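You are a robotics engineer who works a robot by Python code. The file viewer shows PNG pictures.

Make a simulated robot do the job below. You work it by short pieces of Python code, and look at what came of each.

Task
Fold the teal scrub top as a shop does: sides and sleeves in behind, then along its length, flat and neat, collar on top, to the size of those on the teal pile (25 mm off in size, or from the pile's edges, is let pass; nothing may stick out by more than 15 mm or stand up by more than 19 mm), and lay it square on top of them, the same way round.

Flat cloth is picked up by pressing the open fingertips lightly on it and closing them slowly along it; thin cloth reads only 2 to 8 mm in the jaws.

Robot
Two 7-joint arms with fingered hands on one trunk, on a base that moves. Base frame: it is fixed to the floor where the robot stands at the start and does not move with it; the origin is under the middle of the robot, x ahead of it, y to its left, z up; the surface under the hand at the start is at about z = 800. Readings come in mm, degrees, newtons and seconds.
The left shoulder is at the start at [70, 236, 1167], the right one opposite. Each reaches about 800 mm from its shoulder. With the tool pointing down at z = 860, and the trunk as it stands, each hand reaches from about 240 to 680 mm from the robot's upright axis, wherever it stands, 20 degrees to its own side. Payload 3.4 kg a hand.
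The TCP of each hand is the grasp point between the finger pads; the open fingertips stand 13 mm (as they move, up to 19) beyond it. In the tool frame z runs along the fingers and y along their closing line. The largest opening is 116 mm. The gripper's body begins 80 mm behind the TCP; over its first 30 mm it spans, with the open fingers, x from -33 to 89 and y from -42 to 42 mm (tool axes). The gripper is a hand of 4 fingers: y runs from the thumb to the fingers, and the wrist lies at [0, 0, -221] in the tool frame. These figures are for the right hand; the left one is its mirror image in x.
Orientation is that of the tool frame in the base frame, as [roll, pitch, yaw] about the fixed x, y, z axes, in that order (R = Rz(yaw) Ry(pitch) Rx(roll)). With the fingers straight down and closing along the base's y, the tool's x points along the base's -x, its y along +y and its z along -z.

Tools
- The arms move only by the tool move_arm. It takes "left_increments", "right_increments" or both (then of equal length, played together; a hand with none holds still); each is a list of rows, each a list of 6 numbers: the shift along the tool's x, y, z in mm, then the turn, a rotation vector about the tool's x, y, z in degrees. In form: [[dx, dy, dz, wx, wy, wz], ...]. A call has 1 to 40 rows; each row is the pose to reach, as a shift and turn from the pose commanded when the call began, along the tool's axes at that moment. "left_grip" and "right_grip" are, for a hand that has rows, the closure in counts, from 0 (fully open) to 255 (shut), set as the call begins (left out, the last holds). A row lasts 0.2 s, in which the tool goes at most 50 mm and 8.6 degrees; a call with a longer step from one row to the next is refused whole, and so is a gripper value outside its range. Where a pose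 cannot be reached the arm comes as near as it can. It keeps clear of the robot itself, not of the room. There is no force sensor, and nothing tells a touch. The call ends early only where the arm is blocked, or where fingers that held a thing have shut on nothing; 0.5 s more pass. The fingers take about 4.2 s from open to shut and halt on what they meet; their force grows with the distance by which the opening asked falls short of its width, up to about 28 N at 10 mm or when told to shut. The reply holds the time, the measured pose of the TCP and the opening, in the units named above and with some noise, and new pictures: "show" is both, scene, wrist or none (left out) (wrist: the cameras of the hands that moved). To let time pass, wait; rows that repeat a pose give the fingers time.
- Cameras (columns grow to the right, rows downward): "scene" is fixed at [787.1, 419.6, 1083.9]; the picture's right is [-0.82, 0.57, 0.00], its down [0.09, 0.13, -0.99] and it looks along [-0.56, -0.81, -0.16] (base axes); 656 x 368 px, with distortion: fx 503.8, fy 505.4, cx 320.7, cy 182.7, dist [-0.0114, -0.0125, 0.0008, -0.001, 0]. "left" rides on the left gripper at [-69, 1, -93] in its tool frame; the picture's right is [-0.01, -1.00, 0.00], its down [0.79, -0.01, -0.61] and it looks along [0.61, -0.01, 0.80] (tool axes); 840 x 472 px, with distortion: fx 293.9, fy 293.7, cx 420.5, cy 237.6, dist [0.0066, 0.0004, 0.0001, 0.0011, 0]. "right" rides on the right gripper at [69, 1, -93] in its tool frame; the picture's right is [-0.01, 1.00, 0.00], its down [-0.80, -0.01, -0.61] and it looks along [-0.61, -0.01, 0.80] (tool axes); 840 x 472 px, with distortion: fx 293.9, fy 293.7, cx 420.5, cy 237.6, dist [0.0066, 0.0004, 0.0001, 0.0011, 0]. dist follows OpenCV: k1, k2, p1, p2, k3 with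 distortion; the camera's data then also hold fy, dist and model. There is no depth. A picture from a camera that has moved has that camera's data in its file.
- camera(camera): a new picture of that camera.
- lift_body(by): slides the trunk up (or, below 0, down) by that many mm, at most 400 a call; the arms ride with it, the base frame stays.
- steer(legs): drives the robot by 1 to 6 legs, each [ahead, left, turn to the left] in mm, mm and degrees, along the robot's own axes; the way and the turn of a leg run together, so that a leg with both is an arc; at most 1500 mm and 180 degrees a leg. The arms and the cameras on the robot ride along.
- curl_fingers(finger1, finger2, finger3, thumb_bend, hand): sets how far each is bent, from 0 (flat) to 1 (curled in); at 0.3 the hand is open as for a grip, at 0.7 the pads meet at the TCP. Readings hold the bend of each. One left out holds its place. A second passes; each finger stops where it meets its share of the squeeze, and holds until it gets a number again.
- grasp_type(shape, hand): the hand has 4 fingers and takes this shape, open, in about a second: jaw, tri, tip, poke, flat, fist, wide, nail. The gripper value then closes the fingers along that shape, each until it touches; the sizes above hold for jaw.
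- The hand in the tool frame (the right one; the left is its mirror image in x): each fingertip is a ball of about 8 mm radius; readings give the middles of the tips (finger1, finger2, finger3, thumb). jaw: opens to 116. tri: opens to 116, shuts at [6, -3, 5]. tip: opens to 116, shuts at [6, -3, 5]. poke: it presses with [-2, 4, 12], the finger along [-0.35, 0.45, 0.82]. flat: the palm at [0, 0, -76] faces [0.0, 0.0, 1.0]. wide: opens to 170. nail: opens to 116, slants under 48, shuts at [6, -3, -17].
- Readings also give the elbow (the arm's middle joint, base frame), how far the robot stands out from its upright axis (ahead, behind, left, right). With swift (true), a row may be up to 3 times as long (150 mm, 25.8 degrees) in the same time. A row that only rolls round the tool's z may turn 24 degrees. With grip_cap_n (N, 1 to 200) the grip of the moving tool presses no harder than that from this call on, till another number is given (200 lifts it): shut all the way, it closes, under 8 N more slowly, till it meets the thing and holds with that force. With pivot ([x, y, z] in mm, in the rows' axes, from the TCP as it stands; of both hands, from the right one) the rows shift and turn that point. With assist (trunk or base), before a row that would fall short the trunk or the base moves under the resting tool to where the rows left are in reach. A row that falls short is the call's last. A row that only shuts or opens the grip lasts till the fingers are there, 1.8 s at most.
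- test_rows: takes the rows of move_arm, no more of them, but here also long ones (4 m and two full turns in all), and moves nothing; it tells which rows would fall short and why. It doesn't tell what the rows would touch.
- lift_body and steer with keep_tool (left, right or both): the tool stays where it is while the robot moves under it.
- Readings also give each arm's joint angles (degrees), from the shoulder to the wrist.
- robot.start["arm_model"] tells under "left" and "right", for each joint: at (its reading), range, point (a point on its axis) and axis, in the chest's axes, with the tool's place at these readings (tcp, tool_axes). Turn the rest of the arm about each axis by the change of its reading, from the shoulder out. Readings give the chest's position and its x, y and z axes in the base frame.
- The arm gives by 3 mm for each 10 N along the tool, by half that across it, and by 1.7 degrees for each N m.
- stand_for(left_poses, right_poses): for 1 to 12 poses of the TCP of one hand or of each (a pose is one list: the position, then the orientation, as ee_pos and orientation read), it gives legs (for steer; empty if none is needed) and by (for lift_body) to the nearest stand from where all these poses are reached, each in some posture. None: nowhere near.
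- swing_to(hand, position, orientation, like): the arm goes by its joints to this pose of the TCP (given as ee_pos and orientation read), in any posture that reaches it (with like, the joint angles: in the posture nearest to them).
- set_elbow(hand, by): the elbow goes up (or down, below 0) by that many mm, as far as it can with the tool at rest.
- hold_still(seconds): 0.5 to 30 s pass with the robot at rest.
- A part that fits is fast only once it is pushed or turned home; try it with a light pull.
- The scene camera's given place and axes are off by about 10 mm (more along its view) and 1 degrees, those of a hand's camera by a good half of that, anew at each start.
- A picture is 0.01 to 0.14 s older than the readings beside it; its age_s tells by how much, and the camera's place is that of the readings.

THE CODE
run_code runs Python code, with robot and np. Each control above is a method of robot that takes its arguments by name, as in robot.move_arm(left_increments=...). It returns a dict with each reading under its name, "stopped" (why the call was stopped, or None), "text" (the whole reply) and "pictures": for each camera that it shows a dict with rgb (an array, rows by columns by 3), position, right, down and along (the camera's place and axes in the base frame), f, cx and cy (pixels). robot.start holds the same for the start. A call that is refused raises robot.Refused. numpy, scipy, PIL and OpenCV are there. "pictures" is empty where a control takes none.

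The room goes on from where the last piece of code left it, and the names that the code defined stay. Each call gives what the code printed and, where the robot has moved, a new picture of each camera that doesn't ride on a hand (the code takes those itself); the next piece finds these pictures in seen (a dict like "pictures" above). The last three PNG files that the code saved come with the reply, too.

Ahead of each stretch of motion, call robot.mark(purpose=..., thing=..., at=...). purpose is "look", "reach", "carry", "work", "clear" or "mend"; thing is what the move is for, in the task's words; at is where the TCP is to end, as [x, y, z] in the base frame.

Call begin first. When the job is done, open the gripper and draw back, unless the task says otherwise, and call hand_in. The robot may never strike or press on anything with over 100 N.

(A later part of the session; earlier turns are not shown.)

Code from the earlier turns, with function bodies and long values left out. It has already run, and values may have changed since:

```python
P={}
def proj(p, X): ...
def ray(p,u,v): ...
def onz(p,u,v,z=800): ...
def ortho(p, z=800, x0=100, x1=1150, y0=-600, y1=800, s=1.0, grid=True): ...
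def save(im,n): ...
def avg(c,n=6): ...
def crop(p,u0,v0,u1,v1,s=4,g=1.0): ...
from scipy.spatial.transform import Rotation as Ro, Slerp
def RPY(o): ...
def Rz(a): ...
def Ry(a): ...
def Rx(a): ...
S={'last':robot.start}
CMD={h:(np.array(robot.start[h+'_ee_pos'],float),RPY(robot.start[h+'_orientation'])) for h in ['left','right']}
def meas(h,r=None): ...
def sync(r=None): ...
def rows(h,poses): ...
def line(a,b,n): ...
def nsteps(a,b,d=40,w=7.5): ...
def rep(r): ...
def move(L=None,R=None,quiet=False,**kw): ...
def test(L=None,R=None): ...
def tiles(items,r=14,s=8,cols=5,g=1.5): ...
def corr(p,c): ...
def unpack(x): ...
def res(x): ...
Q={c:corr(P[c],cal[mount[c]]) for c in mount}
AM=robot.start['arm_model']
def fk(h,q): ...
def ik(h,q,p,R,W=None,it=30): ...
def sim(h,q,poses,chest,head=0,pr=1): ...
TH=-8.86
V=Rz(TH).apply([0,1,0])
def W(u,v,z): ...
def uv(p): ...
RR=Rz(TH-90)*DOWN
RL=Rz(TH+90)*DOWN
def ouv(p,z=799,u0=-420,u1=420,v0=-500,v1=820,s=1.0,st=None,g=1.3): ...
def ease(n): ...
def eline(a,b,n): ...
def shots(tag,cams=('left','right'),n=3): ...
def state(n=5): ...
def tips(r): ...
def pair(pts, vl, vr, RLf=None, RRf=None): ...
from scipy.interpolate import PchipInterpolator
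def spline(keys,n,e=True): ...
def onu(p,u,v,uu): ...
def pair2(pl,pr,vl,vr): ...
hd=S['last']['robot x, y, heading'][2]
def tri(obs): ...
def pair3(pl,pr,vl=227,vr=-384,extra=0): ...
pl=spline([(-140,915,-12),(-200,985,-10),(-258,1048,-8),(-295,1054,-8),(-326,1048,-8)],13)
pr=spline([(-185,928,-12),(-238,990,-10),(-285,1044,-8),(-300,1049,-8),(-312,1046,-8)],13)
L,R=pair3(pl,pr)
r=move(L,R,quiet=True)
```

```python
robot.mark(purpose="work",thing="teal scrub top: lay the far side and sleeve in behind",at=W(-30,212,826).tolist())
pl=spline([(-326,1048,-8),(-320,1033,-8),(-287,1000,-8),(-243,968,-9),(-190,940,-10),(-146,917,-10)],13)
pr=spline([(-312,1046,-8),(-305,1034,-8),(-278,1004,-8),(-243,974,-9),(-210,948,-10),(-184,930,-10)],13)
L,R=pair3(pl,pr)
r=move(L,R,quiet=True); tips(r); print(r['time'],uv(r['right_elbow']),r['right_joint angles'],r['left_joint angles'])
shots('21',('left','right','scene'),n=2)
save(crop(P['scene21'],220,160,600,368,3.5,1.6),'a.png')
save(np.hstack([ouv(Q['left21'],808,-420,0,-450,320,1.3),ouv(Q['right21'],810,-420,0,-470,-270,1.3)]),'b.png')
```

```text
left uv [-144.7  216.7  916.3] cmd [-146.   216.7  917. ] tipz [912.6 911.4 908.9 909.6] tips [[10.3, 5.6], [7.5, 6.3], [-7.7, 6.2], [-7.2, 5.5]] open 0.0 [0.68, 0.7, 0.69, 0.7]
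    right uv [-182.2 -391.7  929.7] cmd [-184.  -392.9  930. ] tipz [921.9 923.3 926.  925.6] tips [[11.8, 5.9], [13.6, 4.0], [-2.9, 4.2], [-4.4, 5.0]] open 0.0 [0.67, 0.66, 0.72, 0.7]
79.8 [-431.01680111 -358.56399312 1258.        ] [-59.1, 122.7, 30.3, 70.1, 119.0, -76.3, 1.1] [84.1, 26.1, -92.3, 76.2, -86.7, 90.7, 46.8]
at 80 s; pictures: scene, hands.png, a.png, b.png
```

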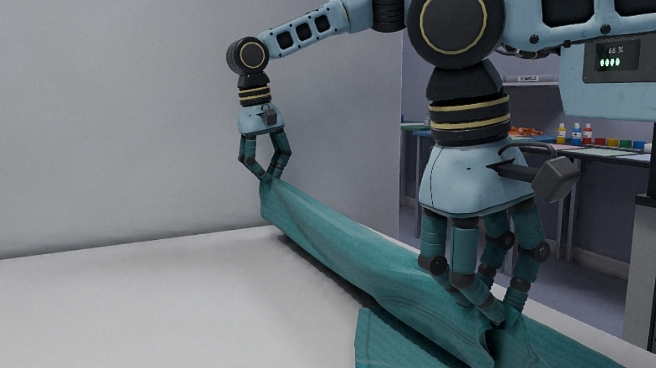

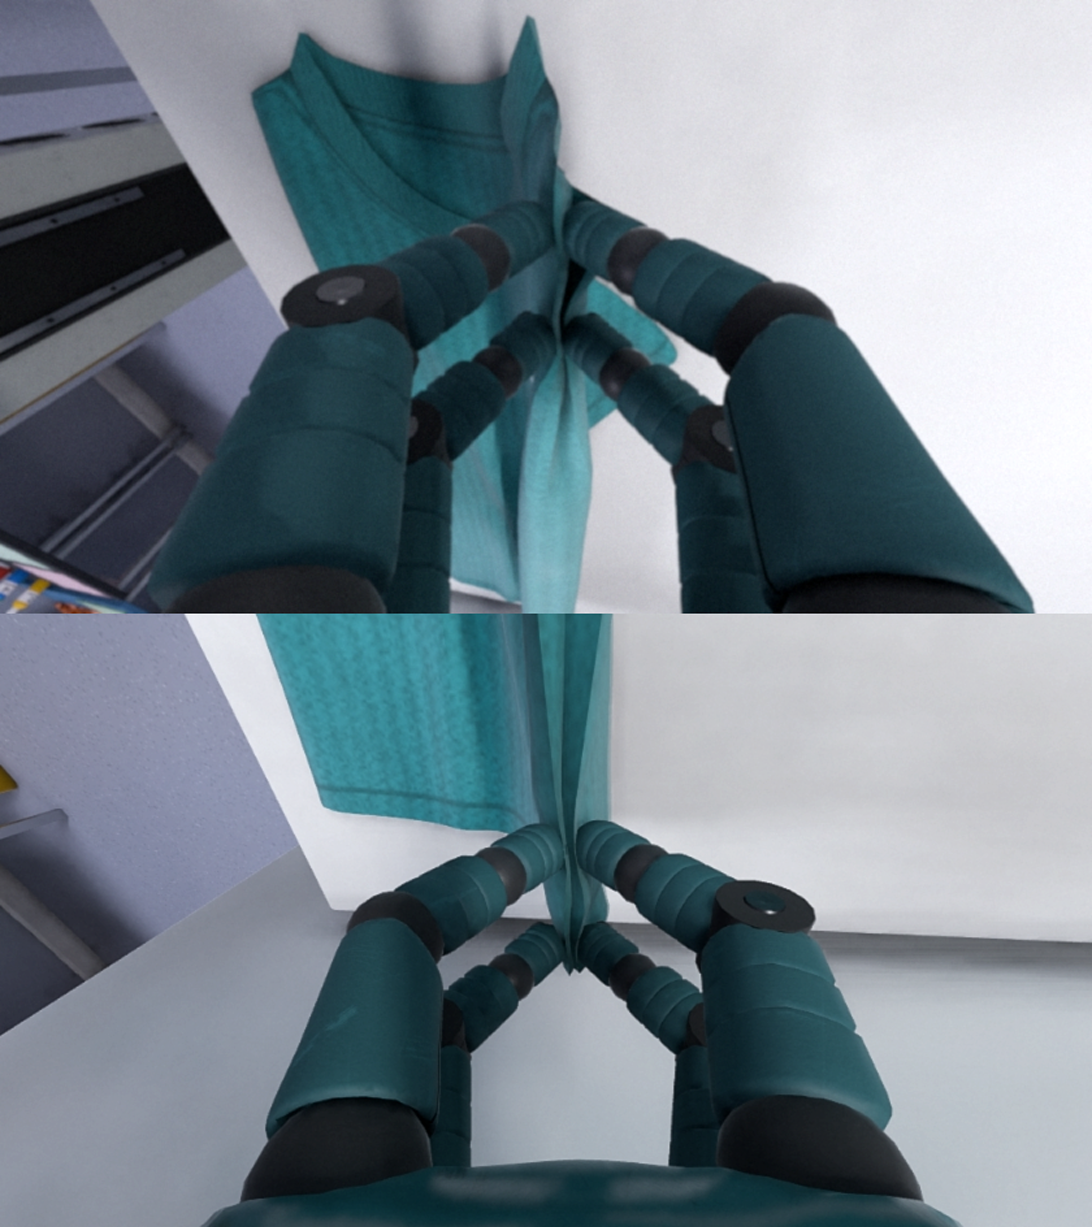

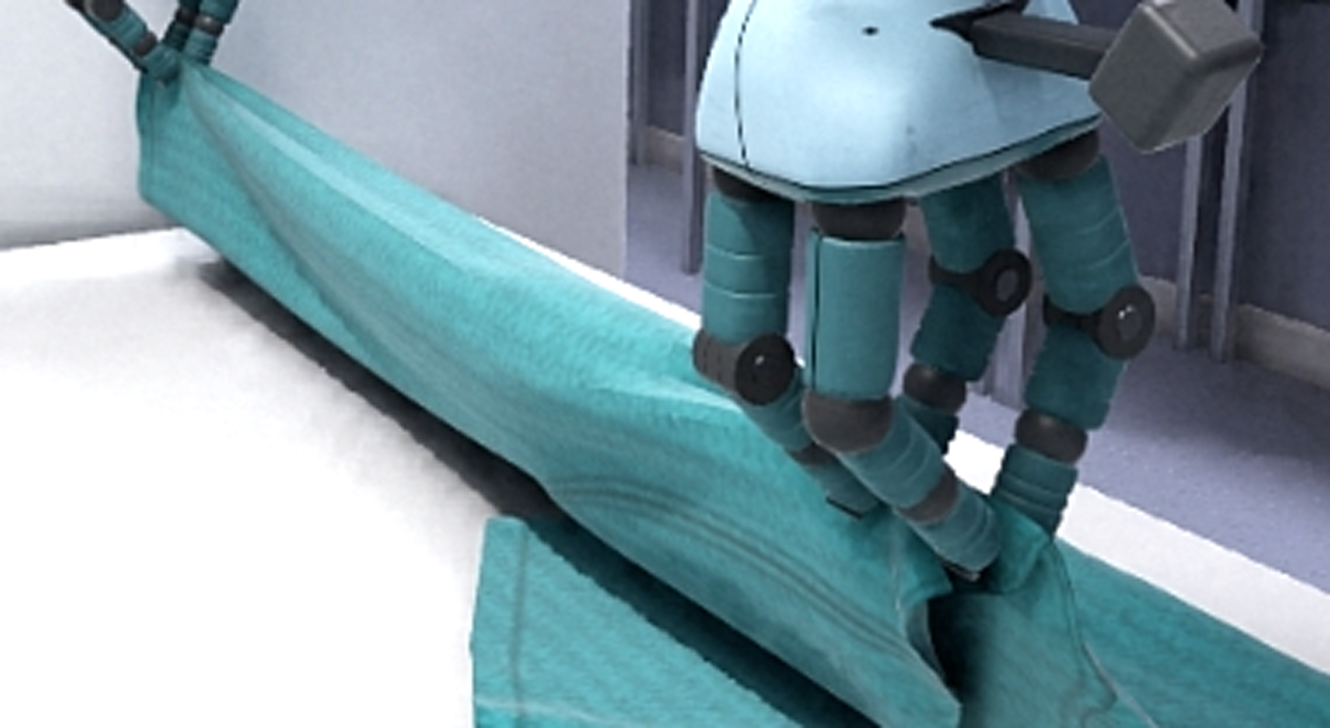

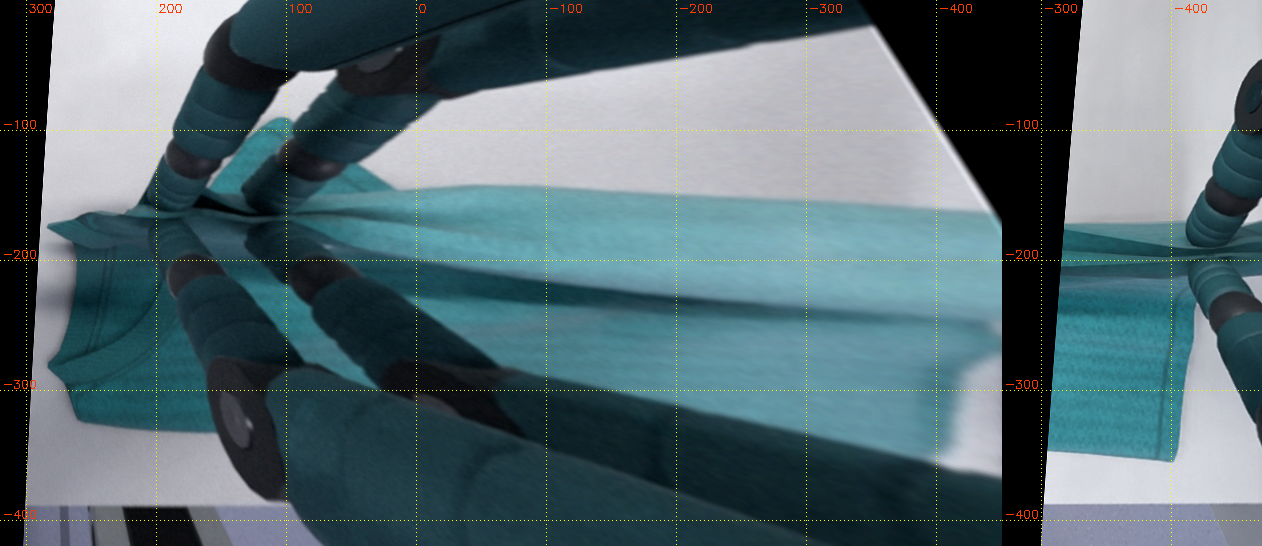

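```python
pl=spline([(-146,917,-10),(-118,900,-7),(-85,872,-3),(-62,848,0),(-44,826,2)],11)
pr=spline([(-184,930,-10),(-158,912,-7),(-122,887,-2),(-98,856,2),(-80,826,5)],11)
L,R=pair3(pl,pr)
print(test(L,R)['text'][:600])
ch=np.array(S['last']['chest position'])
sim('right',S['last']['right_joint angles'],R,ch,hd,pr=3); sim('left',S['last']['left_joint angles'],L,ch,hd,pr=5)
```

```text
right hand would fall short: row 6, 7, 8, 9, 10, 11 (row 6: joint 1, 2, 5 at its end (1 is at the shoulder); short by 11.0 mm and 1.0 degrees; another posture of the arm reaches the last pose; with assist the robot looks for a place from which the rows are in reach)
left fingertips at the last pose, as now bent (base frame): [[530.0, 168.0, 819.0], [524.0, 130.0, 819.0], [539.0, 127.0, 820.0], [546.0, 164.0, 821.0]]
right fingertips at the last pose, as now bent (base frame): [[422.0, -433.0, 821.0], [416.0, -471.0, 823.0], [399.0, -467.0, 822.0], [405.0, -431.0, 821.0]]
right [-177. -393.  925.] q [-62. 124.  31.  67. 120. -75.   0.] err 0 elbow uv [-423. -355. 1255.]
right [-143. -395.  902.] q [-66. 132.  25.  59. 132. -67.  -6.] err 8 elbow uv [-394. -331. 1253.]
right [-106. -398.  868.] q [-66. 145.   7.  51. 160. -55. -18.] err 65 elbow uv [-363. -293. 1264.]
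right [ -84. -399.  834.] q [-66. 145.   7.  47. 164. -50. -20.] err 129 elbow uv [-361. -289. 1265.]
right [ -80. -399.  826.] q [-66. 145.   8.  47. 164. -49. -20.] err 142 elbow uv [-361. -290. 1265.]
left [-139.  216.  913.] q [ 84.  25. -93.  74. -87.  90.  45.] err 0 elbow uv [-321.  424. 1168.]
left [-85. 213. 872.] q [ 80.  17. -94.  59. -92.  82.  39.] err 0 elbow uv [-314.  390. 1151.]
left [-44. 211. 826.] q [ 76.   8. -95.  39. -95.  73.  29.] err 0 elbow uv [-314.  345. 1128.]
at 80 s; pictures: scene
```

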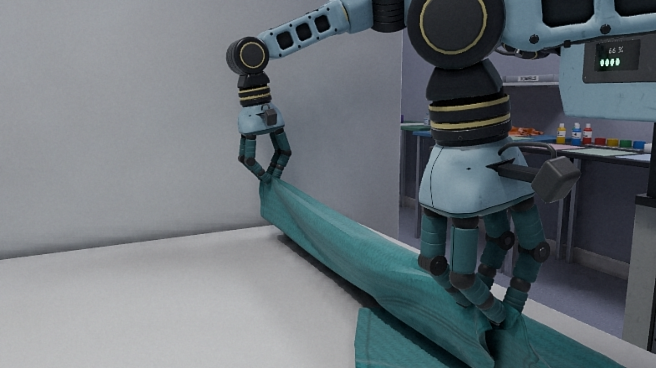

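```python
def nullpath(h,q,ch,hd,sgn,n=60,step=4):
    q=np.array(q,float); t0,R0,_,_=fk(h,q); out=[]; prev=None; rg=np.array(AM[h]['range'])
    for i in range(n):
        t,Rm,pts,axs=fk(h,q); J=np.vstack([np.cross(axs,t-pts).T/300,axs.T])
        nv=np.linalg.svd(J)[2][-1]
        if prev is None:
            dz=fk(h,q+nv)[2][3][2]-pts[3][2]; nv=nv*np.sign(dz)*sgn
        elif nv@prev<0: nv=-nv
        prev=nv; q2=q+nv*step
        if (q2<rg[:,0]).any() or (q2>rg[:,1]).any(): break
        q,e=ik(h,q2,t0,R0); out.append((q.copy(),uv(Rz(hd).apply(fk(h,q)[2][3])+ch)))
    return out
o=nullpath('right',S['last']['right_joint angles'],ch,hd,-1)
for q,e in o[::4]+o[-1:]: print(q.round(),e.round())
for k in [20,30,len(o)-1]:
    if k<len(o):
        print('from',o[k][1].round()); sim('right',o[k][0],R,ch,hd,pr=5)
```

```text
[-60. 122.  33.  70. 117. -77.   2.] [-432. -362. 1255.]
[-65. 119.  42.  70. 112. -80.   3.] [-437. -368. 1242.]
from [-437. -368. 1242.]
right [-177. -393.  925.] q [-66. 121.  40.  67. 114. -78.   2.] err 0 elbow uv [-428. -362. 1242.]
right [-117. -397.  881.] q [-66. 141.  11.  53. 152. -59. -14.] err 41 elbow uv [-370. -303. 1261.]
right [ -80. -399.  826.] q [-66. 145.   8.  47. 164. -49. -20.] err 142 elbow uv [-361. -290. 1265.]
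at 80 s; pictures: none, as the robot has not moved
```

```python
r=robot.steer(legs=[[110,0,0]],keep_tool='both'); rep(r); tips(r); print(r['text'][:100])
sync(r)
ch=np.array(r['chest position']); hd=r['robot x, y, heading'][2]
print(test(L,R)['text'][:300])
sim('right',S['last']['right_joint angles'],R,ch,hd,pr=5); sim('left',S['last']['left_joint angles'],L,ch,hd,pr=5)
```

```text
t 83.5 stopped None base [27.3, 115.3, -8.9] chest [29.0, 112.9, 1197.3] out [480.0, 260.0, 450.0, 570.0]
  left [435.6, 168.7, 916.3] [170.0, 0.0, -102.2] open 0.0 elbow [380.0, 452.0, 1167.0] q [82.9, 39.4, -92.9, 108.1, -88.6, 88.7, 65.3] cmd-meas [-1.4  0.8  0.7]
  right [304.7, -426.1, 929.7] [-169.9, 0.1, 77.6] open 0.0 elbow [38.0, -403.0, 1179.0] q [-24.4, 86.4, 18.7, 99.9, 87.7, -94.6, 12.3] cmd-meas [-1.9 -0.9  0.3]
    left uv [-144.5  216.1  916.3] cmd [-146.   216.7  917. ] tipz [912.6 911.4 908.9 909.6] tips [[10.3, 5.6], [7.5, 6.3], [-7.7, 6.2], [-7.2, 5.5]] open 0.0 [0.68, 0.7, 0.69, 0.7]
    right uv [-182.2 -391.7  929.7] cmd [-184.  -392.9  930. ] tipz [921.8 923.4 926.1 925.5] tips [[11.8, 5.9], [13.6, 4.0], [-2.9, 4.2], [-4.4, 5.0]] open 0.0 [0.67, 0.66, 0.72, 0.7]
time: 83.5
left_ee_pos: [435.6, 168.7, 916.3]
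left_orientation: [170.0, 0.0, -102.2]
left_opening: 0
every row is in reach
left fingertips at the last pose, as now bent (base frame): [[529.0, 168.0, 820.0], [522.0, 131.0, 820.0], [538.0, 127.0, 821.0], [545.0, 165.0, 822.0]]
right fingertips at the last pose, as now bent (base frame): [[420.0, -434.0, 821.0], [414.0, -471.0, 823.0], [398.0, -468.0,
right [-177. -393.  925.] q [-25.  91.  15.  98.  91. -89.  12.] err 0 elbow uv [-442. -410. 1196.]
right [-117. -397.  881.] q [-47. 108.  19.  89. 105. -62.   8.] err 0 elbow uv [-383. -394. 1242.]
right [ -80. -399.  826.] q [-65. 115.  25.  80. 111. -46.   5.] err 0 elbow uv [-344. -379. 1228.]
left [-139.  216.  913.] q [ 83.  39. -93. 106. -89.  88.  64.] err 0 elbow uv [-241.  484. 1166.]
left [-85. 213. 872.] q [ 80.  34. -96.  96. -97.  81.  60.] err 0 elbow uv [-233.  466. 1152.]
left [-44. 211. 826.] q [  76.   30.  -98.   86. -103.   74.   56.] err 0 elbow uv [-227.  446. 1133.]
at 84 s; pictures: scene
```

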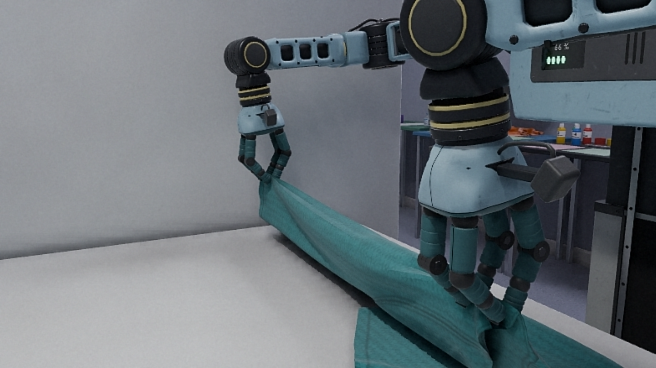

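```python
o=nullpath('right',S['last']['right_joint angles'],ch,hd,-1,step=2)
for q,e in o[::4]+o[-1:]: print(q.round(),e.round())
k=min(range(len(o)),key=lambda i:abs(o[i][1][2]-1125))
print(o[k]); sim('right',o[k][0],R,ch,hd,pr=3)
```

```text
[-23.  86.  17. 100.  87. -95.  12.] [-450. -410. 1178.]
[-17.  84.  13. 100.  86. -97.  12.] [-450. -410. 1170.]
[ -12.   81.   10.  100.   83. -100.   12.] [-451. -408. 1155.]
[  -8.   77.   10.  100.   79. -103.   11.] [-451. -404. 1137.]
[  -5.   72.   10.  100.   75. -108.   10.] [-449. -399. 1118.]
[  -2.   68.   11.  100.   71. -111.    9.] [-447. -392. 1099.]
[  -1.   65.   12.  100.   67. -114.    8.] [-444. -387. 1085.]
(array([  -6.35929438,   74.56852633,    9.90410096,   99.90453517,
         77.07466114, -105.49012861,   10.82625816]), array([-450.32121755, -401.91641216, 1127.22780993]))
right [-177. -393.  925.] q [  -3.   75.    5.   98.   77. -104.   10.] err 0 elbow uv [-446. -401. 1127.]
right [-143. -395.  902.] q [  9.  70.  -6.  93.  71. -99.   8.] err 0 elbow uv [-428. -394. 1109.]
right [-106. -398.  868.] q [ 14.  64. -11.  87.  65. -93.   5.] err 0 elbow uv [-413. -381. 1085.]
right [ -84. -399.  834.] q [ 16.  60. -14.  81.  60. -86.   3.] err 0 elbow uv [-404. -370. 1067.]
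right [ -80. -399.  826.] q [ 16.  59. -14.  80.  60. -84.   2.] err 0 elbow uv [-402. -367. 1064.]
at 84 s; pictures: none, as the robot has not moved
```

```python
r=robot.set_elbow(hand='right',by=-50); S['last']=r; print(r['right_joint angles'],uv(r['right_elbow']))
r=move(L,R,quiet=True); tips(r); print(r['time'],uv(r['right_elbow']),r['right_joint angles'],r['left_joint angles'])
shots('22',('left','right','scene'),n=2)
save(crop(P['scene22'],150,160,620,368,2.9,1.6),'a.png')
save(np.hstack([ouv(Q['left22'],808,-400,20,-450,320,1.3),ouv(Q['right22'],808,-400,20,-470,-270,1.3)]),'b.png')
```

```text
[-7.1, 75.5, 9.8, 99.8, 78.0, -104.5, 11.0] [-450.54573467 -402.09123463 1131.        ]
    left uv [-44.2 210.7 826.9] cmd [-44.  210.7 826. ] tipz [820.9 820.4 822.2 821.6] tips [[10.3, 5.6], [7.5, 6.3], [-8.7, 5.1], [-7.2, 5.5]] open 0.0 [0.68, 0.7, 0.69, 0.7]
    right uv [ -81.  -399.4  826.7] cmd [ -80.  -399.2  826. ] tipz [822.5 823.  822.3 821.7] tips [[13.2, 5.4], [14.1, 4.9], [-2.9, 4.2], [-3.8, 4.7]] open 0.0 [0.66, 0.66, 0.72, 0.7]
88.1 [-405.67289496 -371.81866856 1070.        ] [16.0, 61.0, -15.4, 81.7, 61.8, -83.4, 3.2] [75.9, 30.2, -97.1, 86.9, -103.3, 74.0, 55.8]
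at 88 s; pictures: scene, hands.png, a.png, b.png
```

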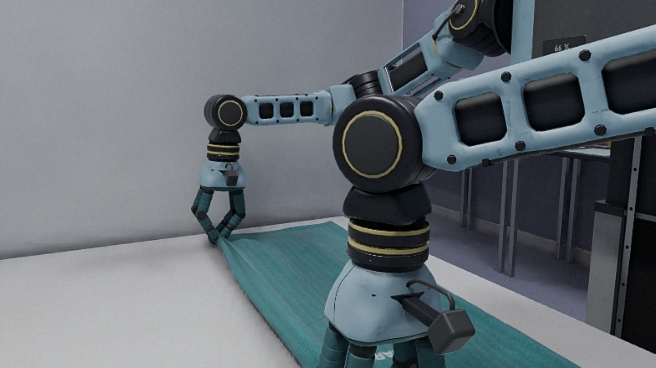

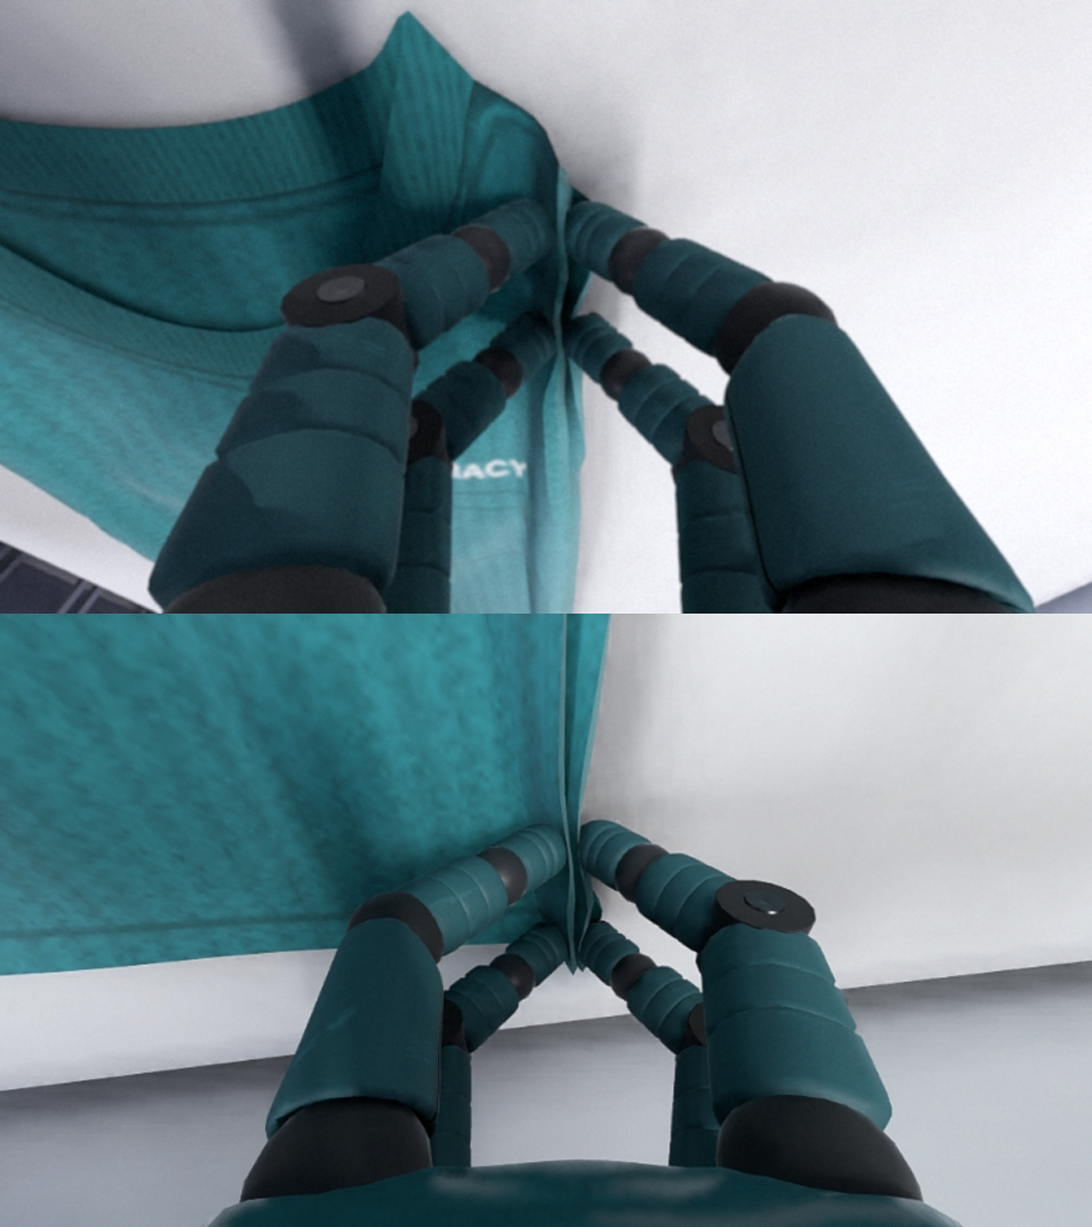

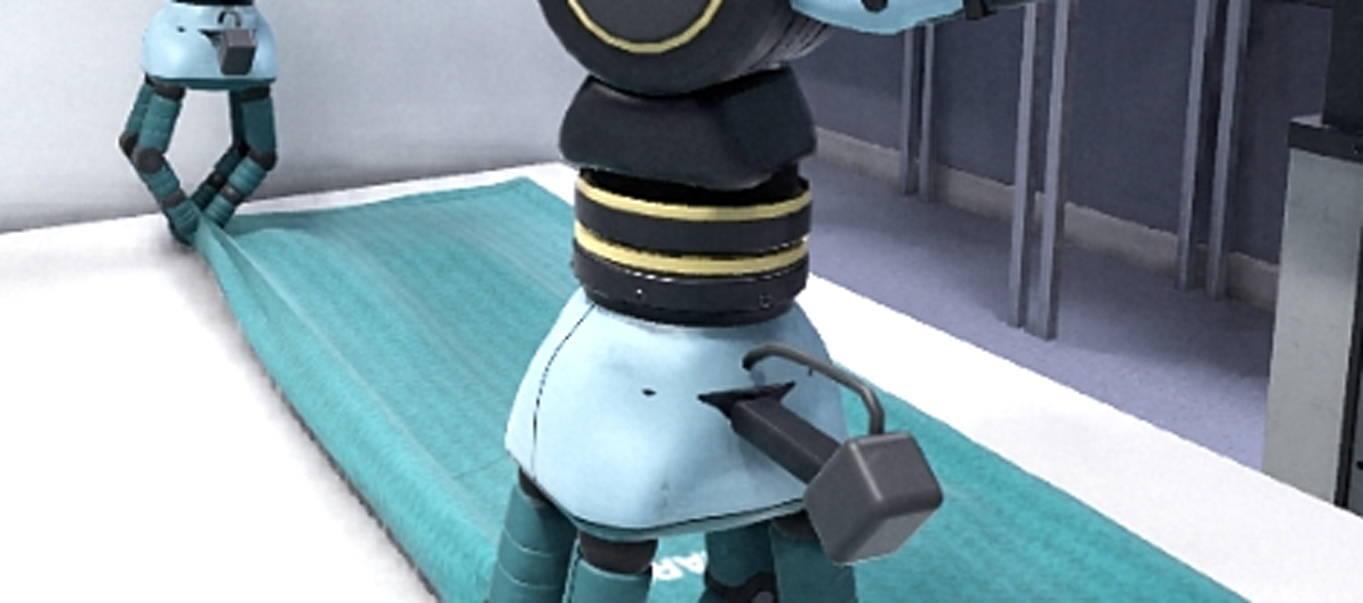

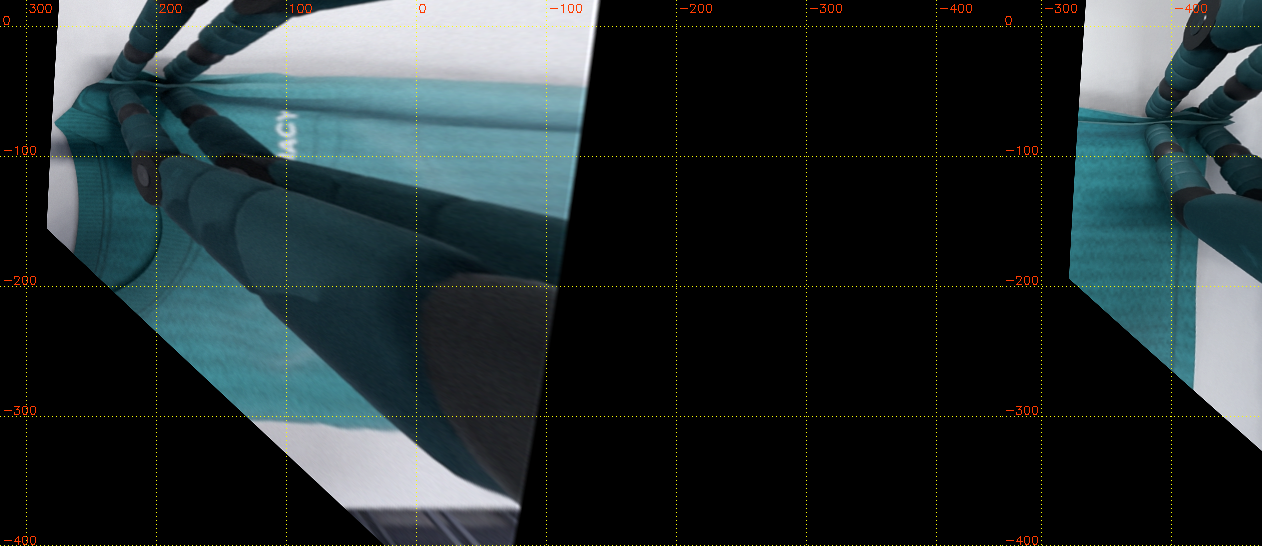

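```python
robot.mark(purpose="clear",thing="teal scrub top, far fold",at=W(5,208,860).tolist())
d=[(0,0),(0,0),(2,-1),(5,-2),(9,-3),(14,-3),(21,-3),(29,-3),(38,-3),(46,-2),(52,4),(52,18),(44,38),(30,58)]
pl=[(-44+a,826+b,2*(1-i/13)) for i,(a,b) in enumerate(d)]; pr=[(-80+a,826+b,5*(1-i/13)) for i,(a,b) in enumerate(d)]
L,R=pair3(pl,pr)
print(test(L,R)['text'][:30])
r=move(L,R,quiet=True,left_grip=140,right_grip=140); tips(r)
shots('23',('left','right','scene'),n=3)
save(crop(P['scene23'],150,160,620,368,2.9,1.6),'a.png')
save(np.hstack([ouv(Q['left23'],808,-400,20,-450,320,1.3),ouv(Q['right23'],808,-400,20,-470,-270,1.3)]),'b.png')
```

```text
every row is in reach
left fin
    left uv [-14.1 209.3 884.1] cmd [-14.  208.9 884. ] tipz [878.6 878.7 879.1 879. ] tips [[34.0, 5.4], [34.4, 5.2], [-33.7, 5.1], [-34.0, 5.3]] open 52.4 [0.52, 0.52, 0.52, 0.52]
    right uv [ -50.  -401.1  884.4] cmd [ -50. -401.  884.] tipz [880.3 880.1 879.7 880.3] tips [[33.6, 4.0], [33.9, 4.5], [-34.7, 4.8], [-34.4, 3.9]] open 51.9 [0.52, 0.52, 0.52, 0.51]
at 92 s; pictures: scene, hands.png, a.png, b.png
```

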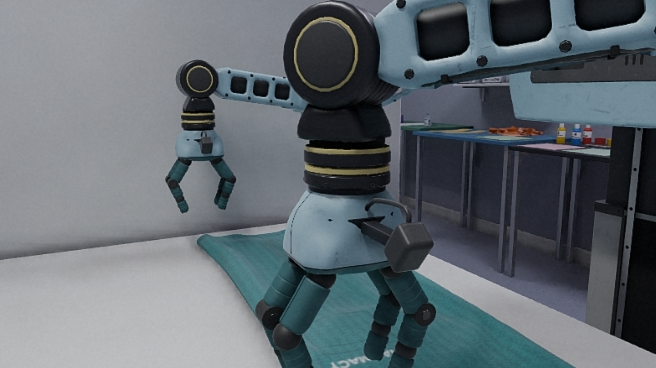

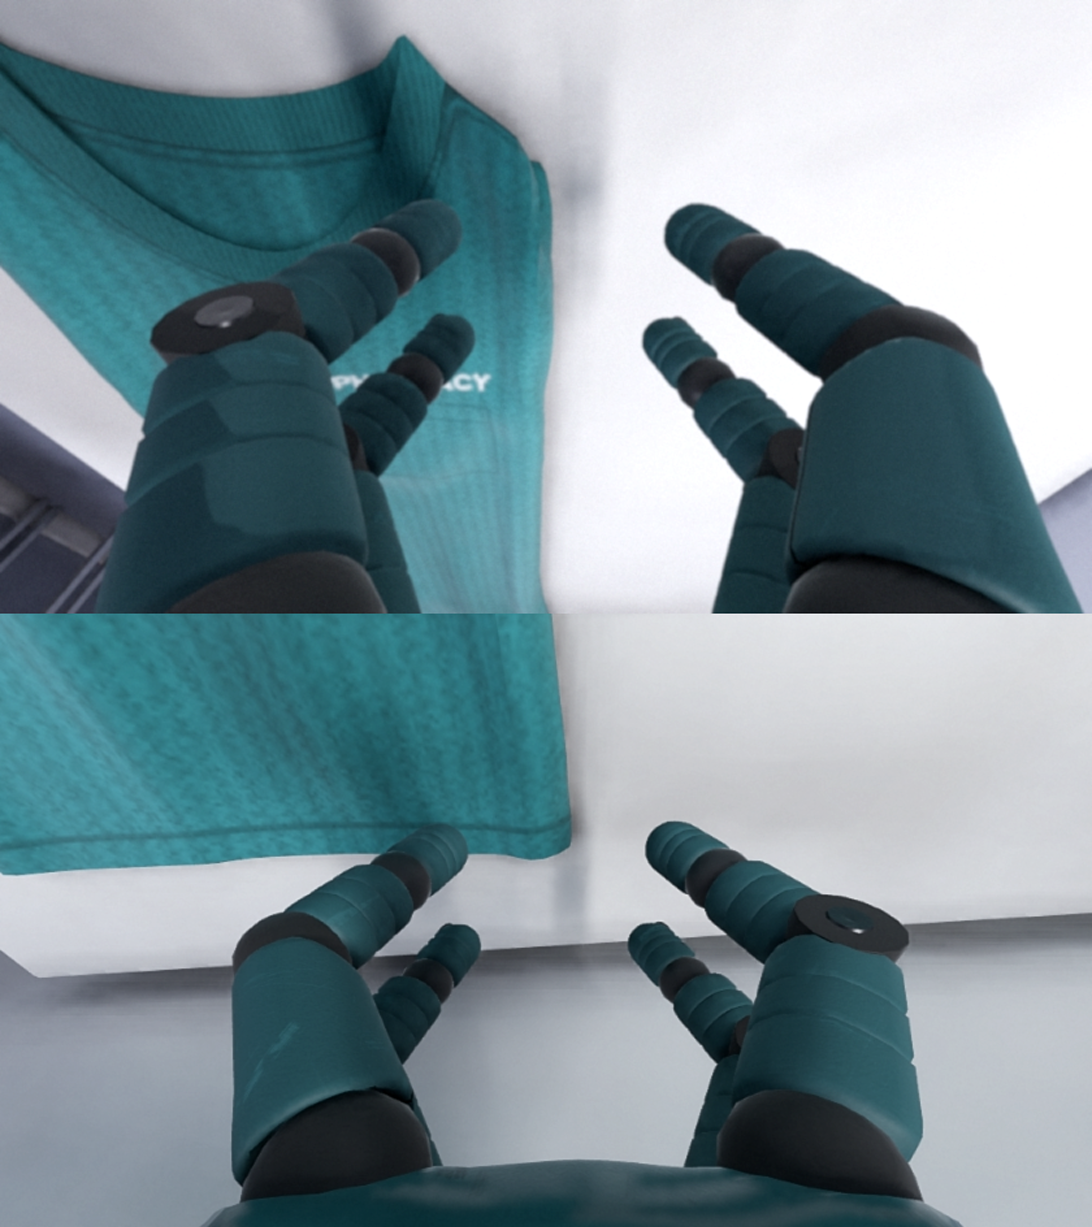

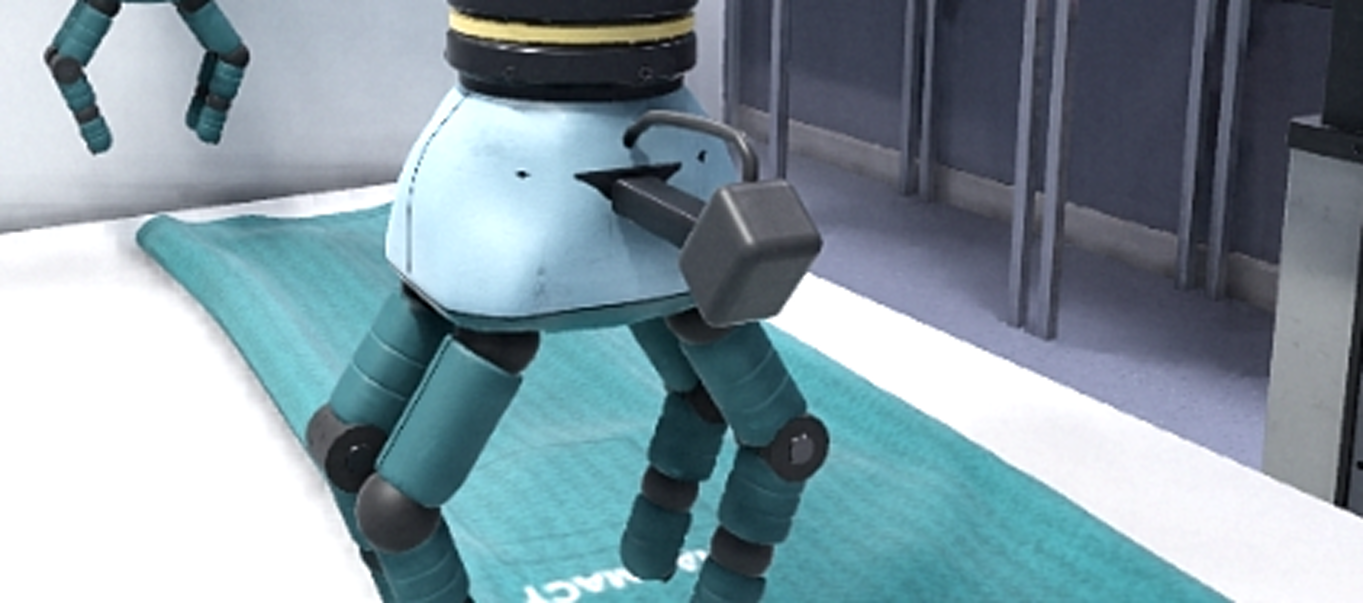

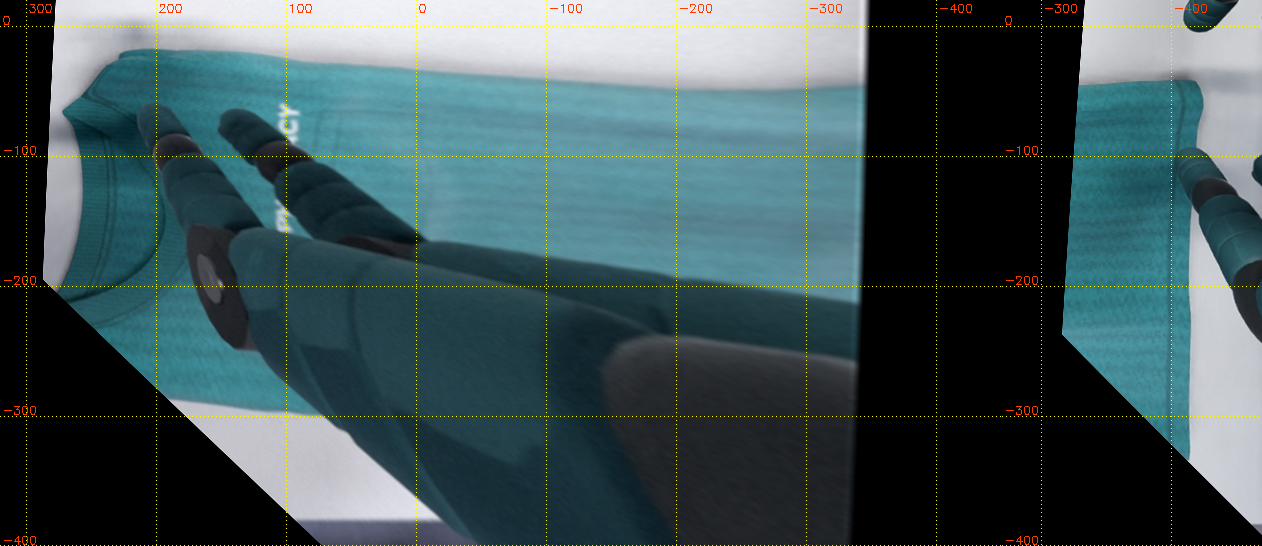

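```python
def ori(yaw,tilt,base):
    # base: tool orientation when the fold line runs along v; yaw turns it about z; tilt leans the fingers along the turned u
    return Rz(yaw)*Ro.from_rotvec(-V*np.radians(tilt))*base
def hold(cu,cv,z,yaw,tilt,sep,bl,br):
    d=Rz(yaw).apply(V); c=W(cu,cv,z)
    return (c+d*sep/2,ori(yaw,tilt,bl)),(c-d*sep/2,ori(yaw,tilt,br))
def holdpath(keys,n,sep,bl,br,e=True):
    K=np.array(keys,float); s=np.r_[0,np.cumsum(np.linalg.norm(np.diff(K*[1,1,1,3,3],axis=0),axis=1))]
    t=ease(n) if e else np.arange(1,n+1)/n
    H=[hold(*x,sep,bl,br) for x in PchipInterpolator(s,K)(t*s[-1])]
    return [h[0] for h in H],[h[1] for h in H]
def simq(h,q,poses,chest,head):
    Rb=Rz(head); out=[]
    for p,R in poses:
        q,e=ik(h,q,Rb.inv().apply(p-np.array(chest)),(Rb.inv()*R).as_matrix())
        pts=Rb.apply(fk(h,q)[2])+chest
        out.append((q.copy(),e,uv(pts[3]),uv(pts[5]),uv(p)))
    return out
def show(o,h,step=4):
    for q,e,el,wr,p in o[::step]+o[-1:]: print(h[0],p.round(),'q',q.round(),'err',round(e),'elb',el.round())
r=S['last']; ch=np.array(r['chest position']); hd=r['robot x, y, heading'][2]
RRo=Rz(180)*RR; RLi=Rz(180)*RL
for bl,br,nm in [(RL,RR,'L outer, R inner'),(RL,RRo,'both outer')]:
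    print(nm)
    gl,gr=hold(-178,-72,850,87,0,200,bl,br)
    L=line(CMD['left'],gl,16); R=line(CMD['right'],gr,16)
    a,b=holdpath([(-178,-72,850,87,0),(-170,-72,1150,87,0),(-150,-50,1215,75,10),(-100,200,1220,-22,45)],24,200,bl,br)
    ol=simq('left',r['left_joint angles'],L+a,ch,hd); orr=simq('right',r['right_joint angles'],R+b,ch,hd)
    if br is RR: show(ol,'left')
    show(orr,'right')
```

```text
L outer, R inner
l [-30. 192. 882.] q [ 80.  26. -93.  83. -98.  82.  60.] err 0 elb [-215.  429. 1152.]
l [-96. 123. 873.] q [  78.   20.  -94.   92. -102.   83.   98.] err 0 elb [-209.  402. 1140.]
l [-162.   54.  865.] q [  75.   10.  -95.   95. -106.   85.  135.] err 0 elb [-205.  353. 1123.]
l [-228.  -15.  856.] q [  70.   -4.  -95.   92. -110.   87.  168.] err 0 elb [-215.  288. 1103.]
l [-278.  -67.  872.] q [  35.  -19.  -73.   87. -149.  113.  172.] err 0 elb [-318.  220.  998.]
l [-277.  -67.  989.] q [  52.  -23.  -67.   91. -132.  115.  172.] err 27 elb [-273.  204. 1057.]
l [-271.  -67. 1126.] q [ 91. -23. -63.  82. -92. 115. 172.] err 4 elb [-228.  205. 1216.]
l [-233.    8. 1216.] q [131. -11. -83.  74. -57. 112. 156.] err 0 elb [-273.  254. 1370.]
l [-172.  132. 1219.] q [128.  14. -83. 105. -74. 112. 123.] err 0 elb [-259.  373. 1369.]
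l [-101.  242. 1220.] q [120.  51. -80. 127. -93.  95.  74.] err 0 elb [-305.  531. 1298.]
l [ -63.  293. 1220.] q [112.  70. -77. 125. -90.  77.  37.] err 0 elb [-360.  582. 1249.]
r [ -52. -381.  882.] q [ 34.  55. -22.  75.  58. -98.  -3.] err 0 elb [-354. -355. 1075.]
r [ -59. -300.  873.] q [ 31.  53. -26.  88.  59. -99. -11.] err 0 elb [-358. -349. 1063.]
r [ -66. -219.  865.] q [  33.   49.  -33.   97.   57. -100.  -21.] err 0 elb [-346. -333. 1049.]
r [ -73. -138.  856.] q [  36.   42.  -42.  100.   54. -101.  -32.] err 0 elb [-324. -305. 1036.]
r [-78. -77. 872.] q [  41.   35.  -47.  102.   54. -104.  -40.] err 0 elb [-300. -278. 1033.]
r [-77. -77. 989.] q [  58.   37.  -48.  105.   69. -115.  -33.] err 0 elb [-265. -286. 1091.]
r [ -72.  -77. 1126.] q [  92.   40.  -66.   96.   95. -115.  -30.] err 0 elb [-244. -292. 1217.]
r [ -50.  -72. 1216.] q [ 104.   42.  -67.   86.  105. -108.  -15.] err 0 elb [-258. -299. 1262.]
r [ -63.  -35. 1219.] q [104.  49. -66. 109.  96. -93.  30.] err 0 elb [-281. -327. 1257.]
r [-106.   42. 1220.] q [ 115.   30.  -75.  119.   81. -104.   87.] err 0 elb [-245. -248. 1309.]
r [-137.  107. 1220.] q [ 123.    6.  -81.  105.   84. -115.  114.] err 0 elb [-241. -135. 1350.]
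both outer
r [ -52. -381.  882.] q [ 34.  54. -21.  75.  57. -99.   8.] err 0 elb [-354. -353. 1073.]
r [ -59. -300.  873.] q [  28.   49.  -19.   88.   53. -103.   43.] err 0 elb [-357. -337. 1045.]
r [ -66. -219.  865.] q [  26.   40.  -20.   97.   47. -107.   75.] err 0 elb [-350. -305. 1015.]
r [ -73. -138.  856.] q [  26.   28.  -24.  100.   38. -112.  104.] err 0 elb [-339. -257.  987.]
r [-78. -77. 872.] q [  29.   22.  -29.  102.   36. -115.  128.] err 2 elb [-321. -226.  984.]
r [-77. -77. 989.] q [  58.   37.  -48.  105.   69. -115.  147.] err 0 elb [-265. -286. 1091.]
r [ -72.  -77. 1126.] q [  92.   40.  -66.   96.   95. -115.  150.] err 0 elb [-244. -292. 1217.]
r [ -50.  -72. 1216.] q [ 104.   42.  -67.   86.  105. -108.  165.] err 0 elb [-258. -299. 1262.]
r [ -63.  -35. 1219.] q [ 170.   27. -147.  109.  153.  -49.  172.] err 39 elb [-404. -248. 1439.]
r [-106.   42. 1220.] q [ 170.    6. -147.  135.  164.  -29.  172.] err 207 elb [-399. -148. 1462.]
r [-137.  107. 1220.] q [ 170.    3. -128.  144.  164.  -22.  172.] err 259 elb [-406. -127. 1464.]
at 92 s; pictures: none, as the robot has not moved
```

```python
RG=np.array(AM['left']['range'])
def marg(o): 
    qs=np.array([x[0] for x in o]); m=np.minimum(qs-RG[:,0],RG[:,1]-qs).min(0); return m
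def rel(poses,b0,b1):
    # ride along from base b0=(chest,head) to b1
    Rd=Rz(b1[1]-b0[1]); return [(b1[0]+Rd.apply(p-b0[0]),Rd*R) for p,R in poses]
b0=(ch,hd)
for ub,vb,ps,zt in [(-538,101,0,1197),(-600,60,0,1197),(-620,30,0,1197),(-640,30,0,1197),(-640,0,0,1197),(-620,30,10,1197),(-640,0,10,1197)]:
    b1=(W(ub,vb,zt),TH+ps)
    sl=rel([CMD['left']],b0,b1)[0]; sr=rel([CMD['right']],b0,b1)[0]
    gl,gr=hold(-178,-72,820,87,0,200,RL,RR)
    a,b=holdpath([(-178,-72,820,87,0),(-178,-72,1000,87,0)],5,200,RL,RR)
    ol=simq('left',r['left_joint angles'],line(sl,gl,16)+a,*b1); orr=simq('right',r['right_joint angles'],line(sr,gr,16)+b,*b1)
    print((ub,vb,ps),'L',marg(ol).round(),'err',round(max(x[1] for x in ol)),ol[15][0].round(),ol[15][2].round(),'| R',marg(orr).round(),round(max(x[1] for x in orr)),'elb vmin',round(min(x[2][1] for x in orr)),'start',uv(sr[0]).round())
```

```text
(-538, 101, 0) L [90.  0. 50. 50. 16.  0.  0.] err 26 [  35.  -17.  -78.   82. -148.  103.  172.] [-319.  232.  994.] | R [ 97.  58.  97.  39.  92.   0. 129.] 0 elb vmin -352 start [ -51. -398.  885.]
(-600, 60, 0) L [90.  9. 51. 52. 32.  0.  0.] err 15 [  51.   -7.  -84.   83. -129.   95.  172.] [-321.  235. 1033.] | R [101.  45.  94.  58. 102.   0. 125.] 0 elb vmin -390 start [-113. -439.  885.]
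(-620, 30, 0) L [90. 16. 51. 49. 38.  0.  0.] err 10 [  57.   -1.  -87.   87. -123.   91.  172.] [-322.  235. 1051.] | R [101.  37.  92.  60. 107.   0. 124.] 0 elb vmin -419 start [-133. -469.  885.]
(-640, 30, 0) L [90. 16. 52. 53. 46.  0.  0.] err 3 [  65.   -1.  -93.   83. -115.   85.  172.] [-327.  232. 1079.] | R [101.  34.  92.  55. 107.   2. 120.] 0 elb vmin -419 start [-153. -469.  885.]
(-640, 0, 0) L [90. 23. 52. 46. 47.  0.  0.] err 4 [  64.    5.  -92.   89. -116.   86.  172.] [-326.  232. 1075.] | R [100.  29.  91.  51. 107.   3. 122.] 0 elb vmin -449 start [-153. -499.  885.]
(-620, 30, 10) L [90.  9. 50. 56. 51. 11.  0.] err 0 [  66.  -13.  -97.   75. -113.   83.  169.] [-348.  226. 1087.] | R [101.  53.  99.  54.  99.   0. 129.] 0 elb vmin -382 start [ -54. -377.  885.]
(-640, 0, 10) L [88. 15. 51. 57. 52. 14.  2.] err 0 [  67.   -8.  -96.   78. -112.   83.  166.] [-363.  222. 1090.] | R [102.  46.  97.  62. 105.   0. 128.] 0 elb vmin -410 start [ -74. -407.  885.]
at 92 s; pictures: none, as the robot has not moved
```

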